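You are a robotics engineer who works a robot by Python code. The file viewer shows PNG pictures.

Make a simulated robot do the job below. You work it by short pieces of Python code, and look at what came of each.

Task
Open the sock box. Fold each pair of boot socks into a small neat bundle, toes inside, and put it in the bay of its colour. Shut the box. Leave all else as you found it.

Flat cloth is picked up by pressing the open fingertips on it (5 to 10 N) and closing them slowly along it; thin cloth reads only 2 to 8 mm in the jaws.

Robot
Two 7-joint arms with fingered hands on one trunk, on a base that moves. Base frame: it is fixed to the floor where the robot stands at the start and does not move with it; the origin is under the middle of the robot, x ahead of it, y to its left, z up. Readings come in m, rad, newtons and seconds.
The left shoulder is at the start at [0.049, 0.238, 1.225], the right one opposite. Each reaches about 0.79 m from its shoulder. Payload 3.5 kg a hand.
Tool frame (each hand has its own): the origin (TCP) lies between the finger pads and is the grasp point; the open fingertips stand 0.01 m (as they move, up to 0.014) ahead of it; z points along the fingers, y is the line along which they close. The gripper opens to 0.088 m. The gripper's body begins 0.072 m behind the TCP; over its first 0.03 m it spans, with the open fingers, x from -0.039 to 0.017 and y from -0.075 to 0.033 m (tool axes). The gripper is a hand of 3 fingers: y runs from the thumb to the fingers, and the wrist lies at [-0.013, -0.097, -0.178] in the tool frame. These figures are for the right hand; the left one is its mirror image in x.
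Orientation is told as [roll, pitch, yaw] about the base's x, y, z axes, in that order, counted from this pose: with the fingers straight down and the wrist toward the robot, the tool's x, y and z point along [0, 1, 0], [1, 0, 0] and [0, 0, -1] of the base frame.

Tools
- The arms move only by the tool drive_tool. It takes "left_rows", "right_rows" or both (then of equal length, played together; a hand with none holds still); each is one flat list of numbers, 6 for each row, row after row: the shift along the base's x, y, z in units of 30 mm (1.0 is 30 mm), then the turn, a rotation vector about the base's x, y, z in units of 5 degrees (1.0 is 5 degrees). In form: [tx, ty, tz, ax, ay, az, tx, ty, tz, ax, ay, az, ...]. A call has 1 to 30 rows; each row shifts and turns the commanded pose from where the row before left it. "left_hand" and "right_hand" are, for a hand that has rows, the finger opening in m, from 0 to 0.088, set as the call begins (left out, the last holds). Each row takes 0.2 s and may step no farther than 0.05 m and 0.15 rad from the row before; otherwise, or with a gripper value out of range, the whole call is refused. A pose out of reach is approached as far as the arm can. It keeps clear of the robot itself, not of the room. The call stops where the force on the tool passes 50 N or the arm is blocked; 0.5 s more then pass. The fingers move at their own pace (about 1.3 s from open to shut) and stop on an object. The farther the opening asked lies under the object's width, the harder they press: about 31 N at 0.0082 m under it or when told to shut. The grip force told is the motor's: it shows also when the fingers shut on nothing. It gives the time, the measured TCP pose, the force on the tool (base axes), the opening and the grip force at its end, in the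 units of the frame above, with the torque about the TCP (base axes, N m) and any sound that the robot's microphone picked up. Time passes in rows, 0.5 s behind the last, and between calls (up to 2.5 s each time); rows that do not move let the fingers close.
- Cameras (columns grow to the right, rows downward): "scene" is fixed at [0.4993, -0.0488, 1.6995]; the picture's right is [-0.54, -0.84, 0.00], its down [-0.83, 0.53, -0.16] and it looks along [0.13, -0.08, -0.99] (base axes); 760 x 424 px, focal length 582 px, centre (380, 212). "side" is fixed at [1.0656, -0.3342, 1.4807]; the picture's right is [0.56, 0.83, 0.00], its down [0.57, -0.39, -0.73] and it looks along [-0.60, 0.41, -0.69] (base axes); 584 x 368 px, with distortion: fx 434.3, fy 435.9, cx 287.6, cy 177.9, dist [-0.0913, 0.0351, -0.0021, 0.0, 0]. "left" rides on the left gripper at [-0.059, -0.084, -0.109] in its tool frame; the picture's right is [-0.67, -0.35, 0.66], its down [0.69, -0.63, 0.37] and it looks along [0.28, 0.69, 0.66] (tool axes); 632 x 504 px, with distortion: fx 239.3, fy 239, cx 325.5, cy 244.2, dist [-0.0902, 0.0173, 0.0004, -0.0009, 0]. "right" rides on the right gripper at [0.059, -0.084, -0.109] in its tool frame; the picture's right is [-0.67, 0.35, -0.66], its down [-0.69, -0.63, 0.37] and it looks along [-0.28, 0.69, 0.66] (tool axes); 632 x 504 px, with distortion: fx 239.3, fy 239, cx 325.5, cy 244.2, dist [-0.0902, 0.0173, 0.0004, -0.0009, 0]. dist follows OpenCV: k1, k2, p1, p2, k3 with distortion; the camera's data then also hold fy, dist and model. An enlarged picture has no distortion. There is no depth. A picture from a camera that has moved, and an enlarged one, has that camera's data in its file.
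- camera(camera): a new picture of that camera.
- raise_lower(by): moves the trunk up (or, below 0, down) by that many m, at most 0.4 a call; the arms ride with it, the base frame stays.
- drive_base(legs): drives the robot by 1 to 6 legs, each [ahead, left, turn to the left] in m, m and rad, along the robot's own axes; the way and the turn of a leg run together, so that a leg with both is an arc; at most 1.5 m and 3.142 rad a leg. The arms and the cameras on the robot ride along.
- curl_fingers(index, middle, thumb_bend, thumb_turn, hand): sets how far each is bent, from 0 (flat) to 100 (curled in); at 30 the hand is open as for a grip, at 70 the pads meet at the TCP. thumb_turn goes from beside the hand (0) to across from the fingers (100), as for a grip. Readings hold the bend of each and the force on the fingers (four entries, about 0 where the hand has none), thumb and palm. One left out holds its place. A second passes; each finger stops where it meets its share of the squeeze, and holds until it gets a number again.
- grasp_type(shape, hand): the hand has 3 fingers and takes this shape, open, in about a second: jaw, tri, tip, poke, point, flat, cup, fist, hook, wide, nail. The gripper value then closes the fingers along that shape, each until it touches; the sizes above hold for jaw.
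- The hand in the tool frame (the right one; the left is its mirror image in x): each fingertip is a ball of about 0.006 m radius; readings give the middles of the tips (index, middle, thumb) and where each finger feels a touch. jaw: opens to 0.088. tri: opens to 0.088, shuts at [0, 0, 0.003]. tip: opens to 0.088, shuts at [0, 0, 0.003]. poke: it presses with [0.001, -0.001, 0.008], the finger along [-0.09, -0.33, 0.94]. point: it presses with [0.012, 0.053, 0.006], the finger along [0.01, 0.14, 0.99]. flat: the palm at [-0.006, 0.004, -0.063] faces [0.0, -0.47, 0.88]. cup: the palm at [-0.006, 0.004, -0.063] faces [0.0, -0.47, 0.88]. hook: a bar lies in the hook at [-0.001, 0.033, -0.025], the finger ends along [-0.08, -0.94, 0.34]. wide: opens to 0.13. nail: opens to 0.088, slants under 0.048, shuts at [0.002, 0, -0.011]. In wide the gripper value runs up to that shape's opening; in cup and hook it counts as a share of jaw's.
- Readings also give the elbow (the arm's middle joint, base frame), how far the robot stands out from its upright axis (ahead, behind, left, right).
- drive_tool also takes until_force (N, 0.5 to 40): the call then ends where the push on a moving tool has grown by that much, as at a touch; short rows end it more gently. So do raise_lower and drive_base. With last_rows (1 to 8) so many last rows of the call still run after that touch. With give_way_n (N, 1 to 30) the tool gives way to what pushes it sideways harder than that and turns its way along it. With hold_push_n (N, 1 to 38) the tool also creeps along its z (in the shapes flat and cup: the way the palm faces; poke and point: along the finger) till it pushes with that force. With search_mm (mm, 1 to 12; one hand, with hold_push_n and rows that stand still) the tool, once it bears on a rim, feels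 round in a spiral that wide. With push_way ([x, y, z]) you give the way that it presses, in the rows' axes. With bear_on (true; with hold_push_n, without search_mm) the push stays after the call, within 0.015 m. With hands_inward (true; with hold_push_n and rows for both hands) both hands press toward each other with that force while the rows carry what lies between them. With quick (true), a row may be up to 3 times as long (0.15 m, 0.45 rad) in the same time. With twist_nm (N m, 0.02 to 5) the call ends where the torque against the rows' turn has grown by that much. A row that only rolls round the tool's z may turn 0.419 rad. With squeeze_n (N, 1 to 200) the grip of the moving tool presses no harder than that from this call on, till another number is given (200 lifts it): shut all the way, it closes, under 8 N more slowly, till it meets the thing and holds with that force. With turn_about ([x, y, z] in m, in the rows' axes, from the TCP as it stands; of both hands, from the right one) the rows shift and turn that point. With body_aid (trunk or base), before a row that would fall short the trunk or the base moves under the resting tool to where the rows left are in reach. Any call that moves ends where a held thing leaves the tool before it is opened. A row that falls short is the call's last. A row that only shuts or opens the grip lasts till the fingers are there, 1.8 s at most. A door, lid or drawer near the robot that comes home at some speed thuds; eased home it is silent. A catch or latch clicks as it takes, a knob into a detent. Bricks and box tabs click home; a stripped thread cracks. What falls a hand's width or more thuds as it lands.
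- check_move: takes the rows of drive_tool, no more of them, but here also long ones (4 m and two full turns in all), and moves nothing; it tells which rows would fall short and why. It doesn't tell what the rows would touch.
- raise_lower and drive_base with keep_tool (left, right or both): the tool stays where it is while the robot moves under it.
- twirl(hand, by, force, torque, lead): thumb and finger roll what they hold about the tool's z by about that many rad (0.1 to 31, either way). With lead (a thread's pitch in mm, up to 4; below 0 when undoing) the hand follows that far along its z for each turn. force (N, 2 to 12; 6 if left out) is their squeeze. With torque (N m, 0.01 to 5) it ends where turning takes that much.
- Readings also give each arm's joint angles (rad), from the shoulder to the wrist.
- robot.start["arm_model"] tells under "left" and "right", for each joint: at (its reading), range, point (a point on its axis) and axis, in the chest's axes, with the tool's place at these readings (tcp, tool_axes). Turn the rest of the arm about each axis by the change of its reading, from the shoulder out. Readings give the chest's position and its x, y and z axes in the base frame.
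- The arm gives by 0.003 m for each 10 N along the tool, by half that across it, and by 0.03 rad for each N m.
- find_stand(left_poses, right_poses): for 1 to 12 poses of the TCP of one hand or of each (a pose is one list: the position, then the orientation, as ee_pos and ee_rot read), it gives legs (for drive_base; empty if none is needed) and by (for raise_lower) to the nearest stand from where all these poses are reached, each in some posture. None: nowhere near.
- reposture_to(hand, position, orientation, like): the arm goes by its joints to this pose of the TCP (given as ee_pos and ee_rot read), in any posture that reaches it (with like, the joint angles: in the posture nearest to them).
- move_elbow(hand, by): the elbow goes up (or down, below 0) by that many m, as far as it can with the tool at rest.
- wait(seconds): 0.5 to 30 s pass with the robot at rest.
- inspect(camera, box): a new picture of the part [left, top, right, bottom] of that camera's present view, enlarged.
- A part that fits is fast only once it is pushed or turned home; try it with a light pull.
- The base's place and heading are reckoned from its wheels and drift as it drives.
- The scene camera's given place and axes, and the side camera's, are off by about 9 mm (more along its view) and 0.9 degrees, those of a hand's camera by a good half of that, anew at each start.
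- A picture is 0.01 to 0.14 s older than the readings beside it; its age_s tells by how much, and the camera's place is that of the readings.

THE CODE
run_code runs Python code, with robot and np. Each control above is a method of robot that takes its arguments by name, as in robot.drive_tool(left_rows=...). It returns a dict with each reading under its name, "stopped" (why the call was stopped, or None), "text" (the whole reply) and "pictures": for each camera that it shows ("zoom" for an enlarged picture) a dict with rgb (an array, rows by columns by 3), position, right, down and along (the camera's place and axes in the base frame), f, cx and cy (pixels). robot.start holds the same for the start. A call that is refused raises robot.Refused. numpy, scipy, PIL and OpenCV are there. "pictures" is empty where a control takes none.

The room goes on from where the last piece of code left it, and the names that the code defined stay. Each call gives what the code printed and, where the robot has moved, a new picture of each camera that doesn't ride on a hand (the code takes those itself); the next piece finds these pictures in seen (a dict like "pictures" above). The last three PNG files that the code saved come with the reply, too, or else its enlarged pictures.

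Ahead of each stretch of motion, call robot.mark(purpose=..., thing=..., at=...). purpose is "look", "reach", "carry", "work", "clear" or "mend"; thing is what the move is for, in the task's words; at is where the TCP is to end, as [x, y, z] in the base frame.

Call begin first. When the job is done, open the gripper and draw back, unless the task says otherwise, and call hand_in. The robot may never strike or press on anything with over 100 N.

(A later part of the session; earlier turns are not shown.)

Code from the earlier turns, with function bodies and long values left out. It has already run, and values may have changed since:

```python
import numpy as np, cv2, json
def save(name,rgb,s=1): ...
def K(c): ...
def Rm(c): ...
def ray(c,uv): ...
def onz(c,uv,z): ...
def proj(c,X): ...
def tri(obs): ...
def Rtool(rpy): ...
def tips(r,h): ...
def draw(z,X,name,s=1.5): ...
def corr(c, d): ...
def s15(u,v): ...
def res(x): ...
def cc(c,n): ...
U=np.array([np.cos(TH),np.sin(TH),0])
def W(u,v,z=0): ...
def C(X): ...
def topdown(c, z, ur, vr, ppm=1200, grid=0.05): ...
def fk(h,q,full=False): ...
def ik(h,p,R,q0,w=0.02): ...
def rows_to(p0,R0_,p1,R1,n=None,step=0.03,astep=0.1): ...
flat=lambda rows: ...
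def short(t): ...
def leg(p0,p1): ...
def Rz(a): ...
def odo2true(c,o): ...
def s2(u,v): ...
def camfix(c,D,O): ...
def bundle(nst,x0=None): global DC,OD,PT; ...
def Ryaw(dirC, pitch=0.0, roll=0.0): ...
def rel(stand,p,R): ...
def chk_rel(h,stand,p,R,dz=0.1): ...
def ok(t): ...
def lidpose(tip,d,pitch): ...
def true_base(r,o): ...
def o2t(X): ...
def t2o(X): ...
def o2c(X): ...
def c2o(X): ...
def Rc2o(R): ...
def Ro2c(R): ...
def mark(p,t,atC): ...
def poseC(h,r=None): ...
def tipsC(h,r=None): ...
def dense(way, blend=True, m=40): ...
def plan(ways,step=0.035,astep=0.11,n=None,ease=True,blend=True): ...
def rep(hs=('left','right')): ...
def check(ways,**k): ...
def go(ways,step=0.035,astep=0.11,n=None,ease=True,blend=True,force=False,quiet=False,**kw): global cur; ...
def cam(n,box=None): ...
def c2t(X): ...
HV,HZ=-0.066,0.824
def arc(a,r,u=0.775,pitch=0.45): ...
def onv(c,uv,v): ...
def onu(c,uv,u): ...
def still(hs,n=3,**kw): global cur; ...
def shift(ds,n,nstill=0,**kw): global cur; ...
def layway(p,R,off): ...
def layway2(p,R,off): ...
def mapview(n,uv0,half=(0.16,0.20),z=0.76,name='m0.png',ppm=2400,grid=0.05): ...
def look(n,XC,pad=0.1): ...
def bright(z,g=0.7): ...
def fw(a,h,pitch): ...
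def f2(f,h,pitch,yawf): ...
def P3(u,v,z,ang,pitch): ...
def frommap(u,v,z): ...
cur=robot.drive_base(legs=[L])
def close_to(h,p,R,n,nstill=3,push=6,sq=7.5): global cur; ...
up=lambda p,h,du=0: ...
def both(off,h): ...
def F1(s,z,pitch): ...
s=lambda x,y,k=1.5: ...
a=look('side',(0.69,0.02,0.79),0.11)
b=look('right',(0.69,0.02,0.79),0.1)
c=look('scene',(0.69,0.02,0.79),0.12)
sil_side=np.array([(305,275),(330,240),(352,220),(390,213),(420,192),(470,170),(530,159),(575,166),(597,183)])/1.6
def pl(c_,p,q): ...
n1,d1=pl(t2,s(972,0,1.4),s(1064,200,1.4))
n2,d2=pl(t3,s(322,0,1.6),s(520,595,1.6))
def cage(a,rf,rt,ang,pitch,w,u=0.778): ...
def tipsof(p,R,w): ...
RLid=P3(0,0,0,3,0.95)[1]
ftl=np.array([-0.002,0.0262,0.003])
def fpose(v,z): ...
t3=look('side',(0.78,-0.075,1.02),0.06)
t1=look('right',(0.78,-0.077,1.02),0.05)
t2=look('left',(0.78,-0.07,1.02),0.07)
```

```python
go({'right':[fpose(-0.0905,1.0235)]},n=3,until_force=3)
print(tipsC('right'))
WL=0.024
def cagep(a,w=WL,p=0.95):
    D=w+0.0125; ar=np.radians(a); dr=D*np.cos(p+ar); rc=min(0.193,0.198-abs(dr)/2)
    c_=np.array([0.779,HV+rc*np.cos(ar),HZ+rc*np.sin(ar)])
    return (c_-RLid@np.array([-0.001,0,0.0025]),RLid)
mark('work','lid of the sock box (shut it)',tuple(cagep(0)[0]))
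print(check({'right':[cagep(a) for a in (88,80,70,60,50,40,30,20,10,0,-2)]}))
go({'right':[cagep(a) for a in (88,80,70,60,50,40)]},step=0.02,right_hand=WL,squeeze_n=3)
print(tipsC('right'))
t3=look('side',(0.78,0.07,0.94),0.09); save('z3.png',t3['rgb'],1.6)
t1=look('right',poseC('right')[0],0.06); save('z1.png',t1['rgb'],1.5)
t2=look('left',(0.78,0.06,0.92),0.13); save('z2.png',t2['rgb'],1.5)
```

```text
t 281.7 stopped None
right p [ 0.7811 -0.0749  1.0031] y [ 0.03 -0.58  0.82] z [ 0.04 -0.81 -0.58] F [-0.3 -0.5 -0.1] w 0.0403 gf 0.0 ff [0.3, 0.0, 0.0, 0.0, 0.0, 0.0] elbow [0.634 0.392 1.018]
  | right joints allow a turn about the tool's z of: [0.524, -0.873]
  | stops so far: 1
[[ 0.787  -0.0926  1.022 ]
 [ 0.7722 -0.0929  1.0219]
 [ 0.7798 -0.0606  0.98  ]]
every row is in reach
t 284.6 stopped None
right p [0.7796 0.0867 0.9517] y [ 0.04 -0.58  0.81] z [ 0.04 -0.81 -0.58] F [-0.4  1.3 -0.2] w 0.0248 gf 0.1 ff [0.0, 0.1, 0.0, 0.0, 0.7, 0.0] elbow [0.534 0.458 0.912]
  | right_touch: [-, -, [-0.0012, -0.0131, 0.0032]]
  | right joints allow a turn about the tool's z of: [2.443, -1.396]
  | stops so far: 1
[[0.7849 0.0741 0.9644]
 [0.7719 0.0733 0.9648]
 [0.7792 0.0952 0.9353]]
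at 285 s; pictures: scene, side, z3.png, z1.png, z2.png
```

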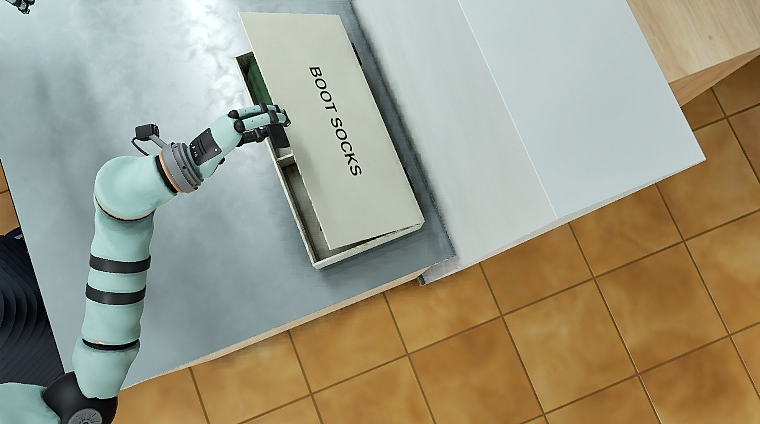

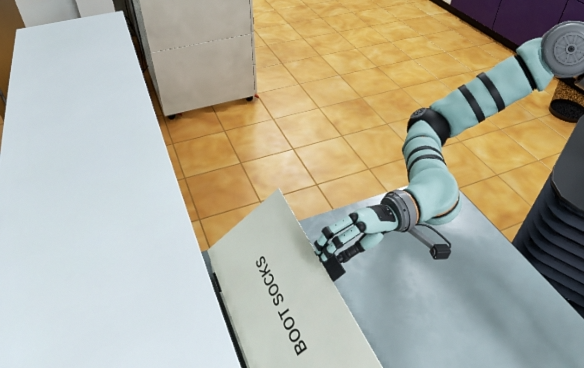

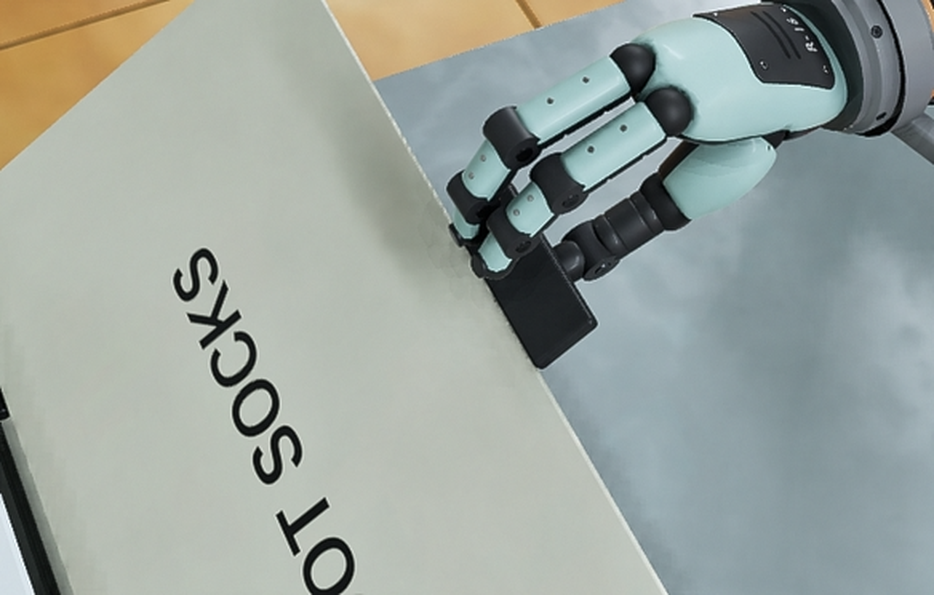

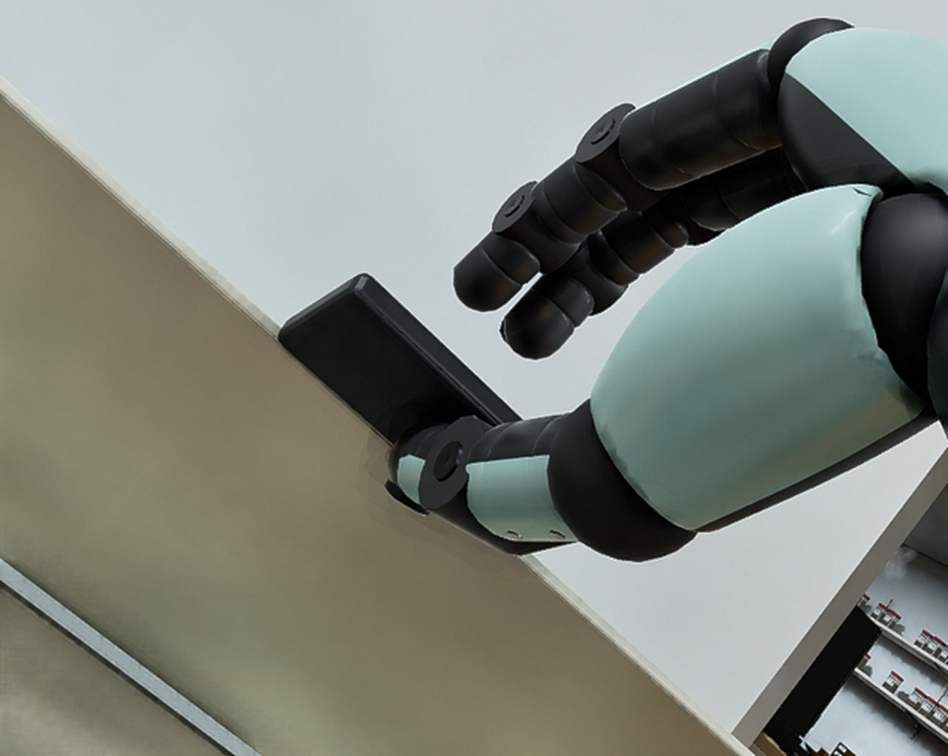

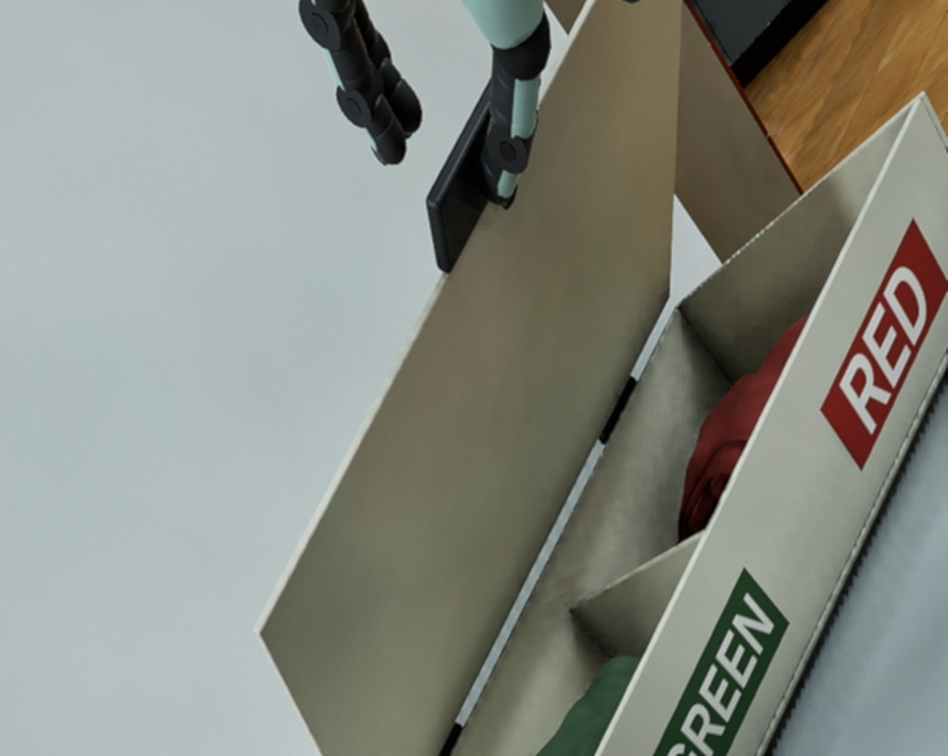

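```python
def cagep2(a,p,w=WL):
    D=w+0.0125; ar=np.radians(a); dr=D*np.cos(p+ar); rc=min(0.193,0.198-abs(dr)/2)
    R=P3(0,0,0,3,p)[1]
    c_=np.array([0.779,HV+rc*np.cos(ar),HZ+rc*np.sin(ar)])
    return (c_-R@np.array([-0.001,0,0.0025]),R)
go({'right':[cagep2(30,0.92),cagep2(20,0.89),cagep2(12,0.86),cagep2(6,0.85)]},step=0.018)
print(tipsC('right'))
go({'right':[cagep2(-1.2,0.85)]},n=5,until_force=3)
print(tipsC('right')); print([l for l in cur['text'].split('\n') if 'sound' in l.lower() or 'click' in l.lower()])
t3=look('side',(0.78,0.1,0.83),0.09); save('z3.png',t3['rgb'],1.6)
t1=look('right',poseC('right')[0],0.07); save('z1.png',t1['rgb'],1.5)
t2=look('left',(0.80,0.08,0.82),0.14); save('z2.png',t2['rgb'],1.5)
```

```text
t 286.7 stopped None
right p [0.7792 0.1209 0.8428] y [ 0.03 -0.66  0.75] z [ 0.04 -0.75 -0.66] F [ 0.1  0.1 -0.7] w 0.0237 gf 0.0 ff [0.0, 0.1, 0.0, 0.0, 0.8, 0.1] elbow [0.53  0.497 0.867]
  | right_touch: [-, -, [0.0007, -0.0176, -0.0083]]
  | right joints allow a turn about the tool's z of: [2.443, -5.411]
  | stops so far: 1
[[0.7844 0.1071 0.8542]
 [0.7714 0.1064 0.8546]
 [0.7784 0.1321 0.8264]]
t 288.0 stopped None
right p [0.7809 0.122  0.8242] y [ 0.03 -0.66  0.75] z [ 0.04 -0.75 -0.66] F [-0.5 -0.3  0.1] w 0.0247 gf 0.1 ff [0.0, 0.0, 0.0, 0.1, 0.1, 0.0] elbow [0.53  0.502 0.866]
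  | right joints allow a turn about the tool's z of: [2.443, -5.411]
  | stops so far: 1
[[0.786  0.1082 0.8356]
 [0.7731 0.1074 0.836 ]
 [0.7804 0.1325 0.8101]]
[]
at 288 s; pictures: scene, side, z3.png, z1.png, z2.png
```

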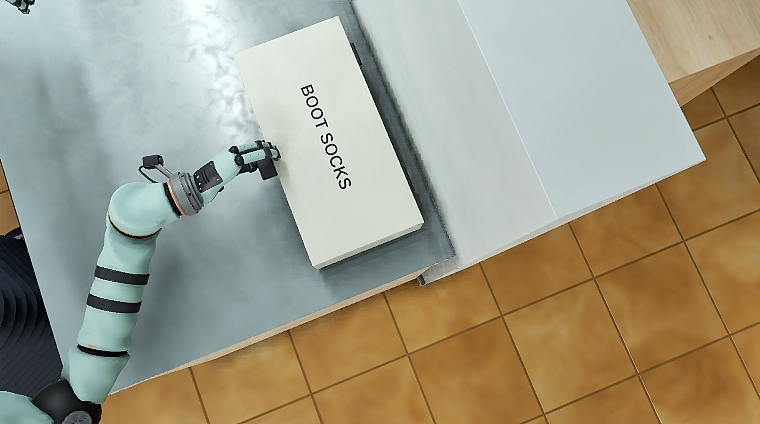

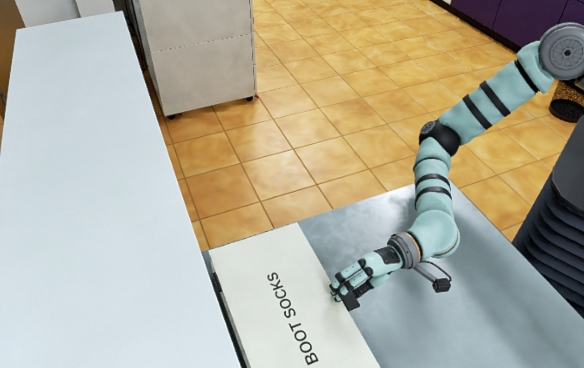

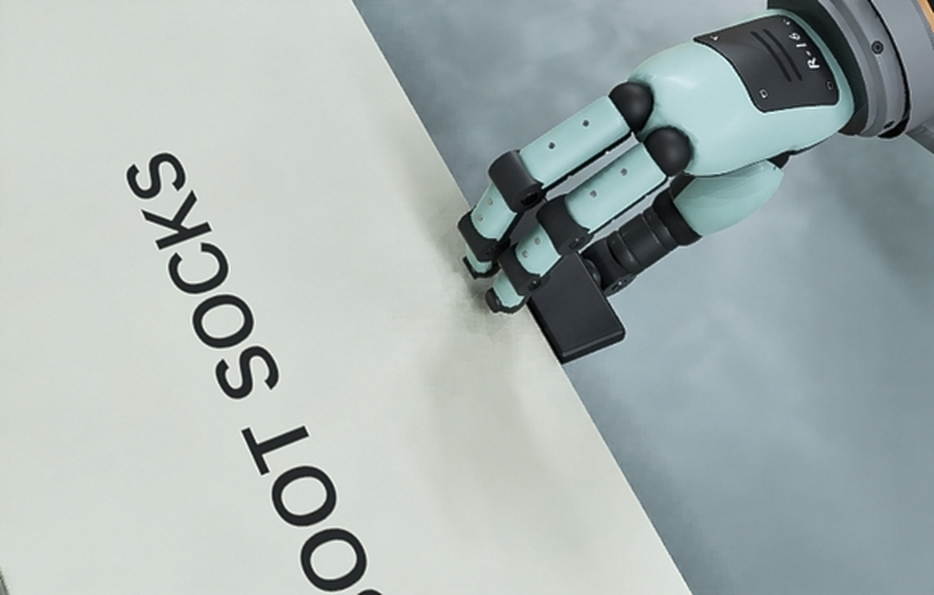

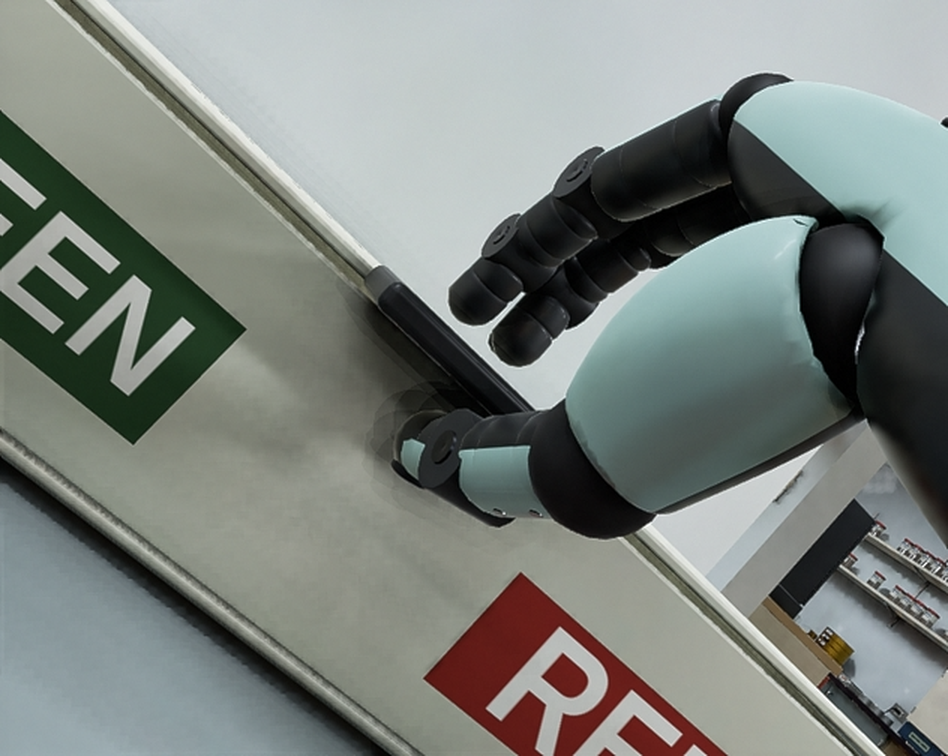

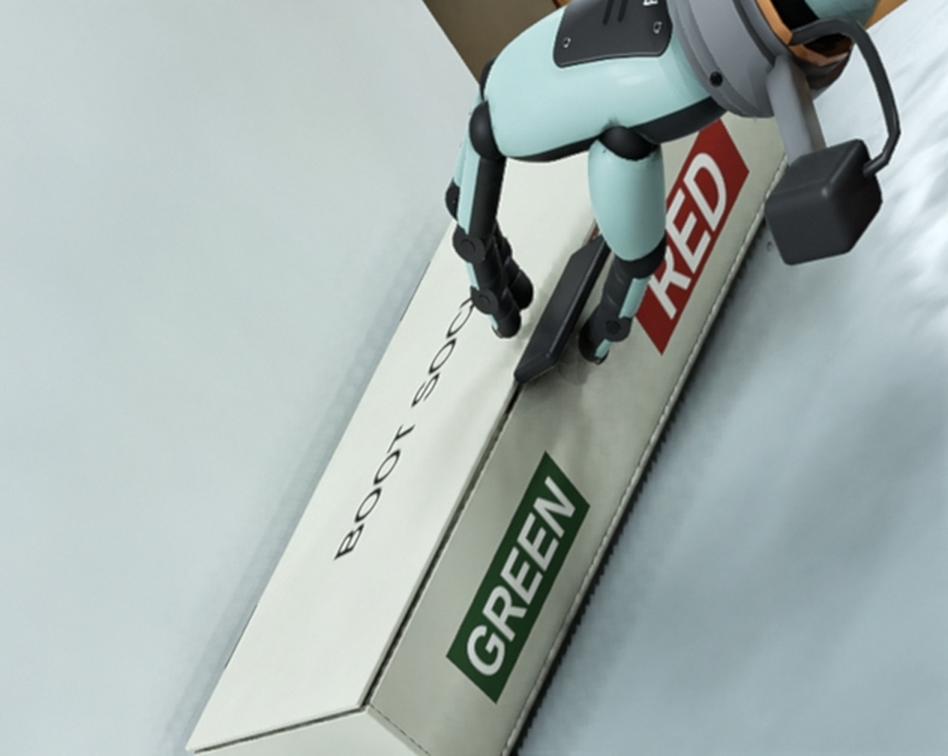

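```python
mark('clear','sock box',(0.77,0.28,0.90))
go({'right':[P3(0.78,0.16,0.826,3,0.83),P3(0.778,0.215,0.85,3,0.68),P3(0.77,0.28,0.90,3,0.45)]},step=0.028,right_hand=0.08,squeeze_n=200)
s0=robot.start['pictures']
n1=cam('scene'); n2=cam('side')
im=np.vstack([s0['scene']['rgb'],n1['rgb']]); save('z1.png',im,1.4)
im=np.vstack([s0['side']['rgb'],n2['rgb']]); save('z2.png',im,1.5)
t2=look('left',(0.955,0.04,0.82),0.07); save('z3.png',t2['rgb'],1.5)
```

```text
t 290.1 stopped None
right p [0.7699 0.2786 0.897 ] y [ 0.05 -0.9   0.43] z [ 0.02 -0.43 -0.9 ] F [-0.8 -0.4 -0.3] w 0.0803 gf 0.0 ff [0.0, 0.0, 0.0, 0.0, 0.0, 0.1] elbow [0.564 0.55  0.825]
  | right joints allow a turn about the tool's z of: [1.222, -5.76]
  | stops so far: 1
at 290 s; pictures: scene, side, z1.png, z2.png, z3.png
```

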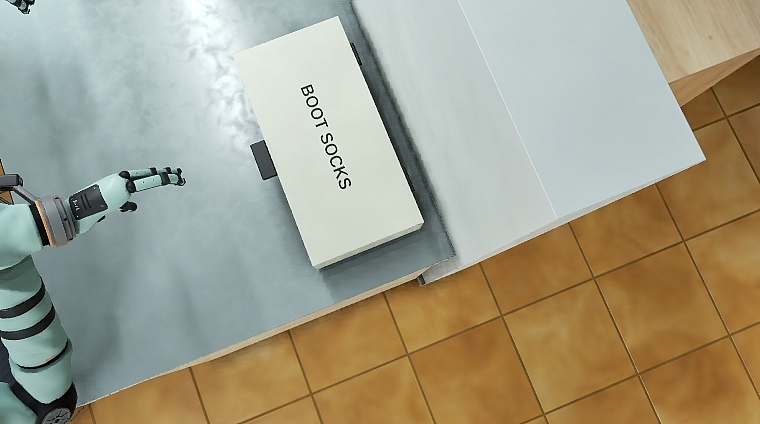

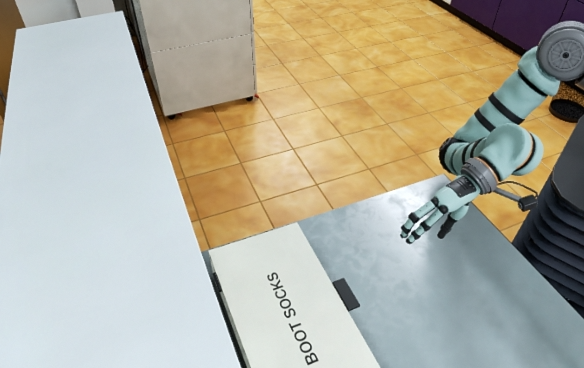

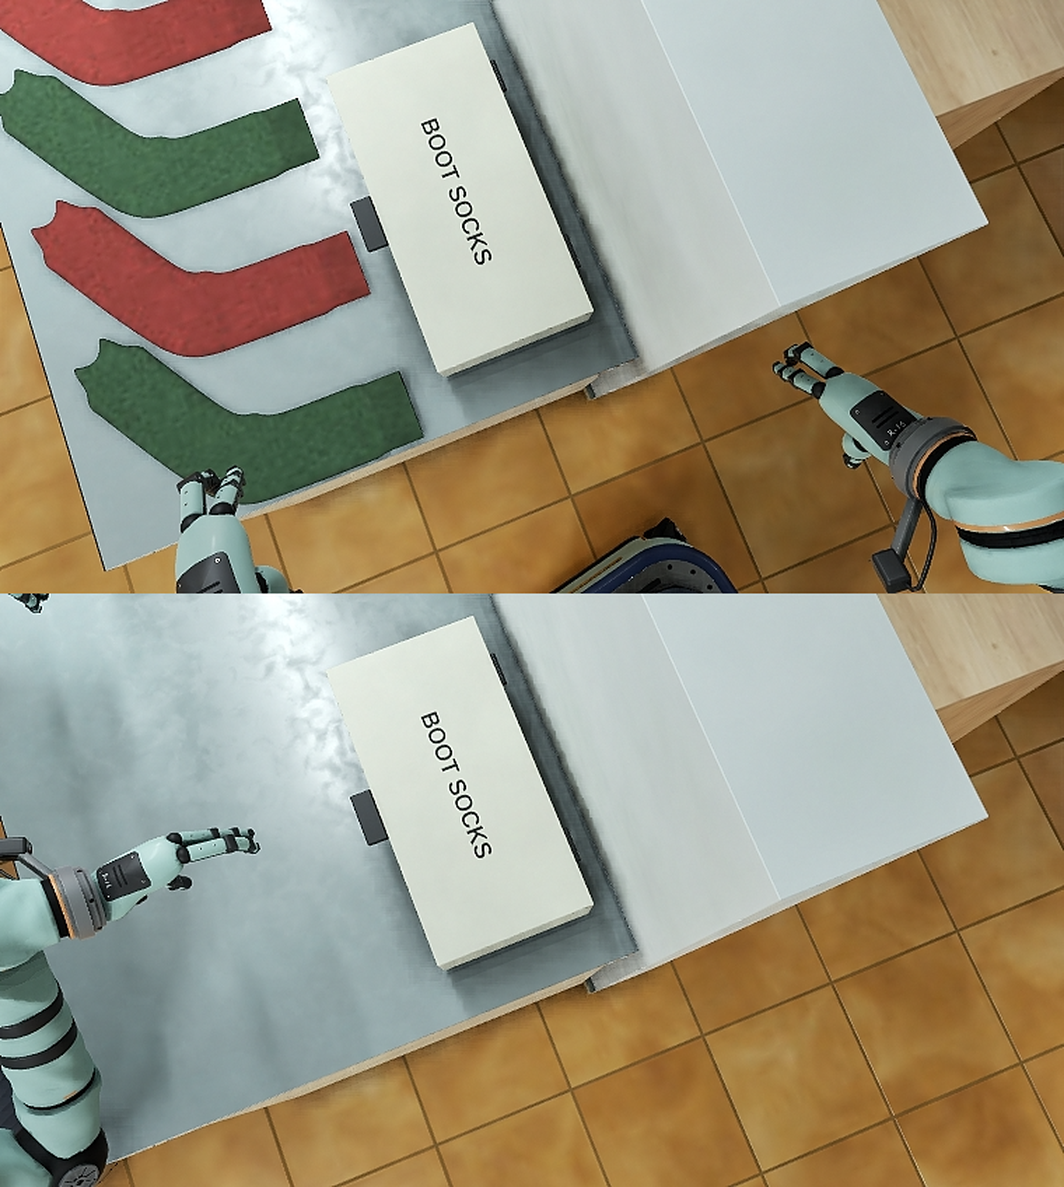

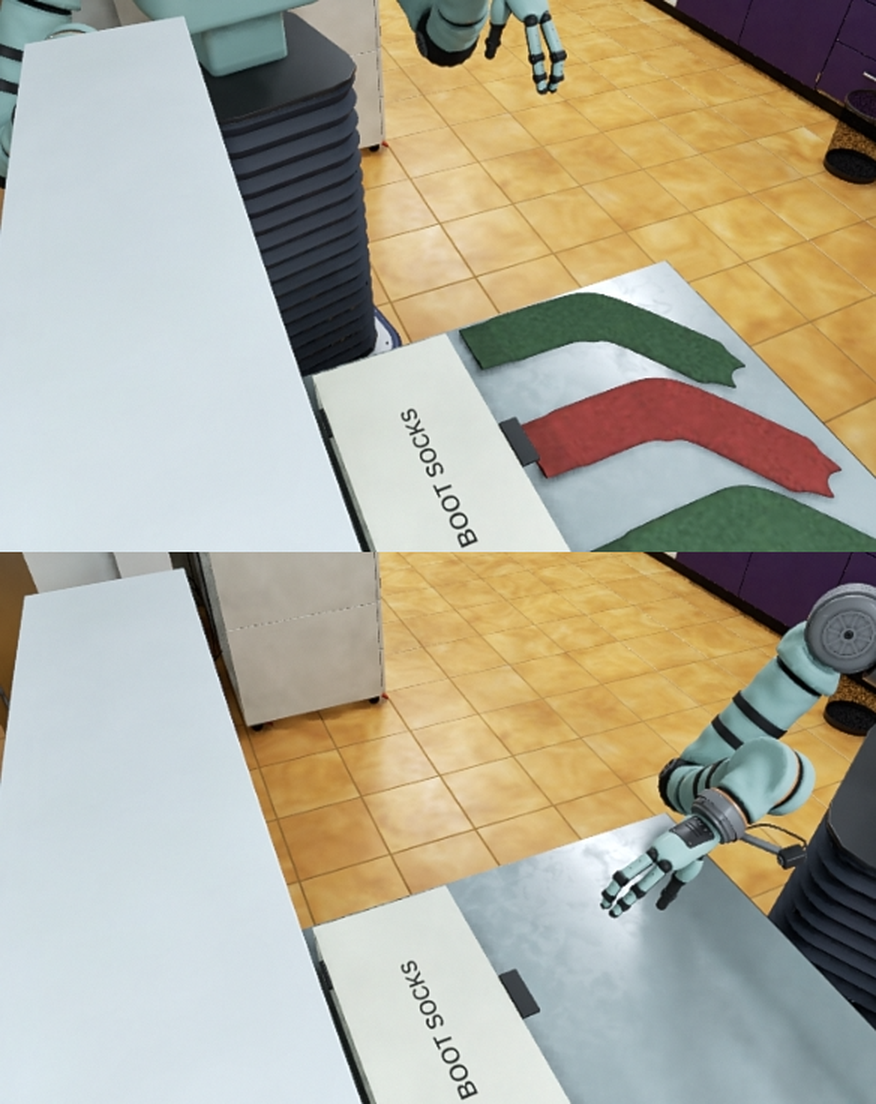

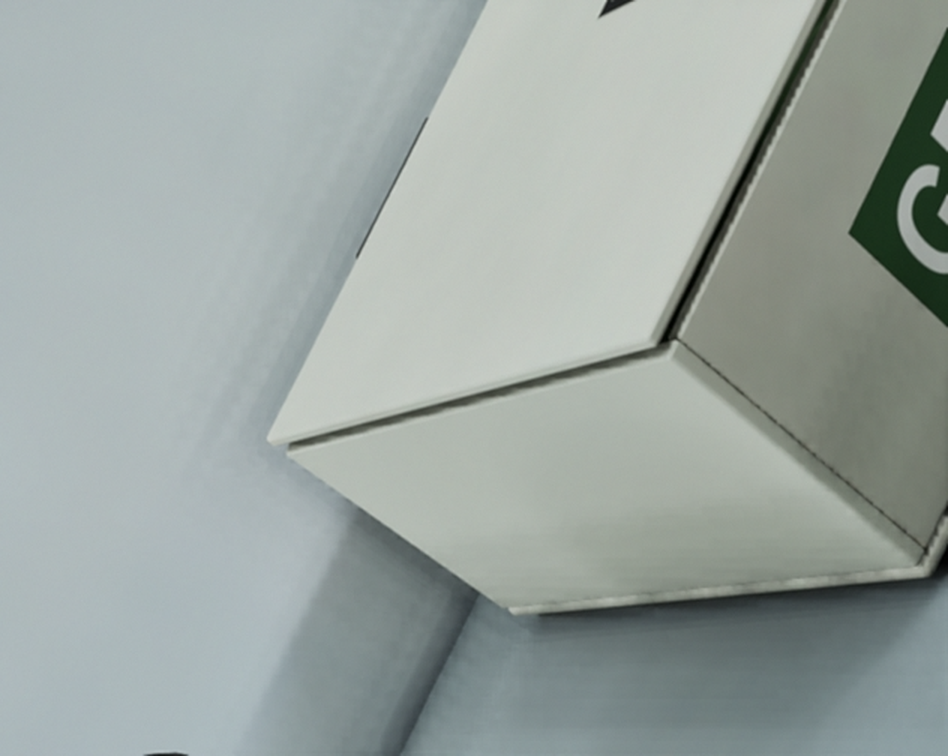

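```python
def cen(im,box):
    x0,y0,x1,y1=box; g=im[y0:y1,x0:x1].astype(float); m=(g.max(2)<95)&(g.max(2)-g.min(2)<22)
    ys,xs=np.nonzero(m); return round(xs.mean()+x0,2),round(ys.mean()+y0,2),int(m.sum())
for nm,now,boxes in (('scene',n1,[(246,136,280,182),(295,80,358,195)]),('side',n2,[(330,275,362,313),(262,268,322,368)])):
    for bx in boxes: print(nm,cen(s0[nm]['rgb'],bx),cen(now['rgb'],bx))
save('z1.png',cam('left')['rgb'],1.5); save('z2.png',cam('right')['rgb'],1.5)
rep()
```

```text
scene (np.float64(263.27), np.float64(160.07), 584) (np.float64(263.42), np.float64(159.94), 583)
scene (np.float64(326.02), np.float64(136.64), 414) (np.float64(326.0), np.float64(136.72), 410)
side (np.float64(345.87), np.float64(294.6), 418) (np.float64(345.72), np.float64(294.37), 414)
side (np.float64(294.03), np.float64(323.1), 264) (np.float64(293.93), np.float64(322.82), 257)
t 290.1 stopped None
left p [1.138  0.4    0.8725] y [-0.5  -0.87  0.  ] z [ 0. -0. -1.] F [-0.9 -0.2  0.4] w 0.0442 gf 0.0 ff [0.0, 0.0, 0.1, 0.0, 0.1, 0.1] elbow [1.291 0.75  1.012]
right p [0.7699 0.2786 0.897 ] y [ 0.05 -0.9   0.43] z [ 0.02 -0.43 -0.9 ] F [-0.8 -0.4 -0.3] w 0.0803 gf 0.0 ff [0.0, 0.0, 0.0, 0.0, 0.0, 0.1] elbow [0.564 0.55  0.825]
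  | right joints allow a turn about the tool's z of: [1.222, -5.76]
  | stops so far: 1
at 290 s; pictures: z1.png, z2.png
```

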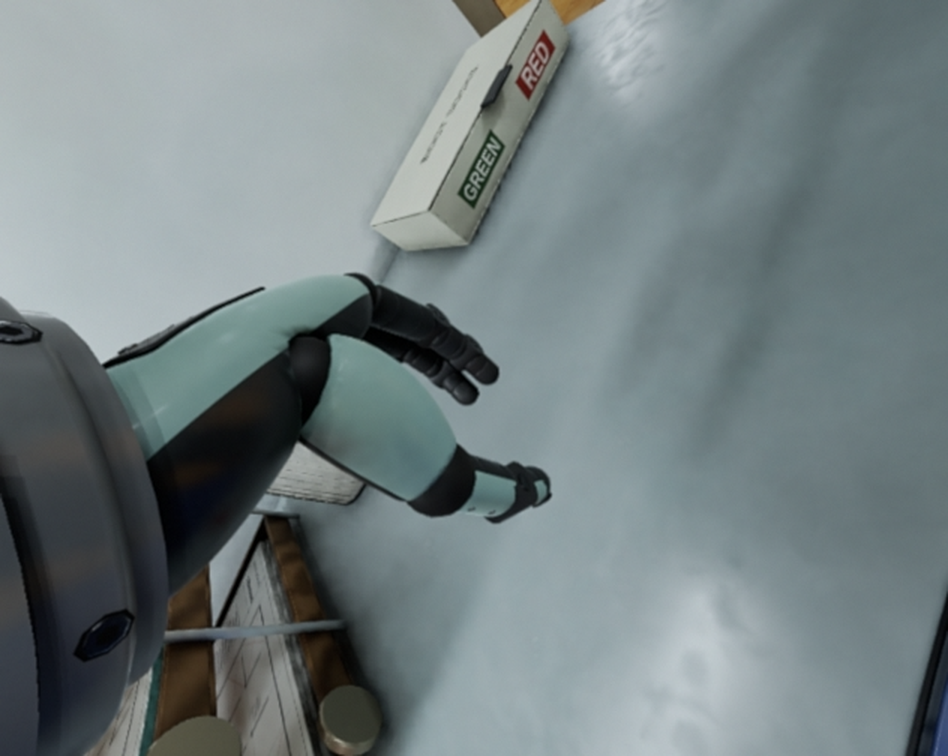

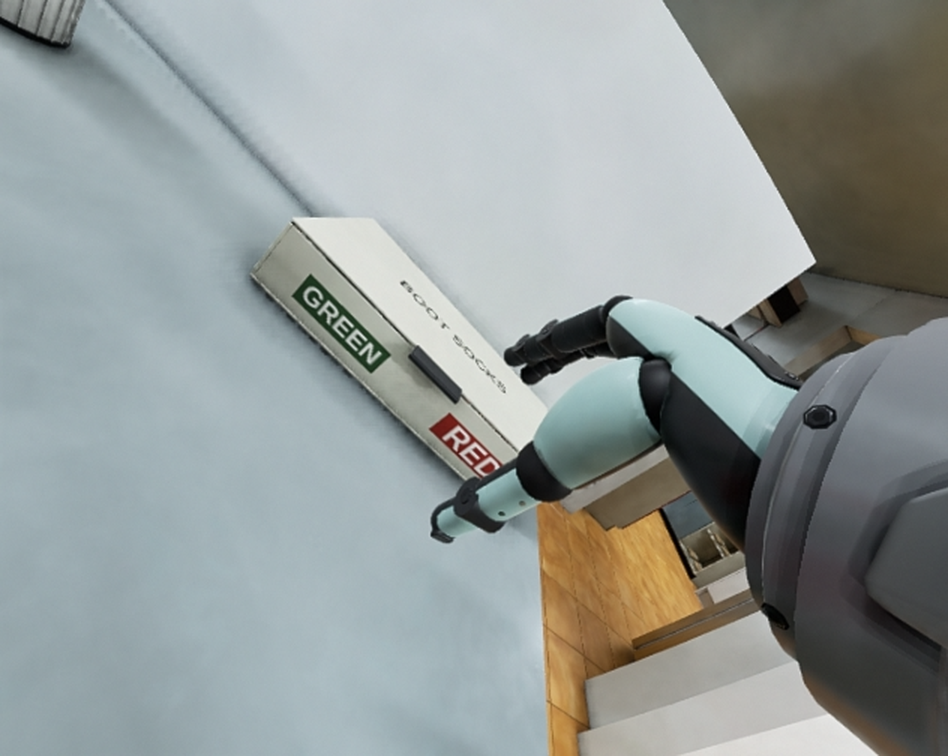

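Request:
hand_in()

```text
Handed in.
```

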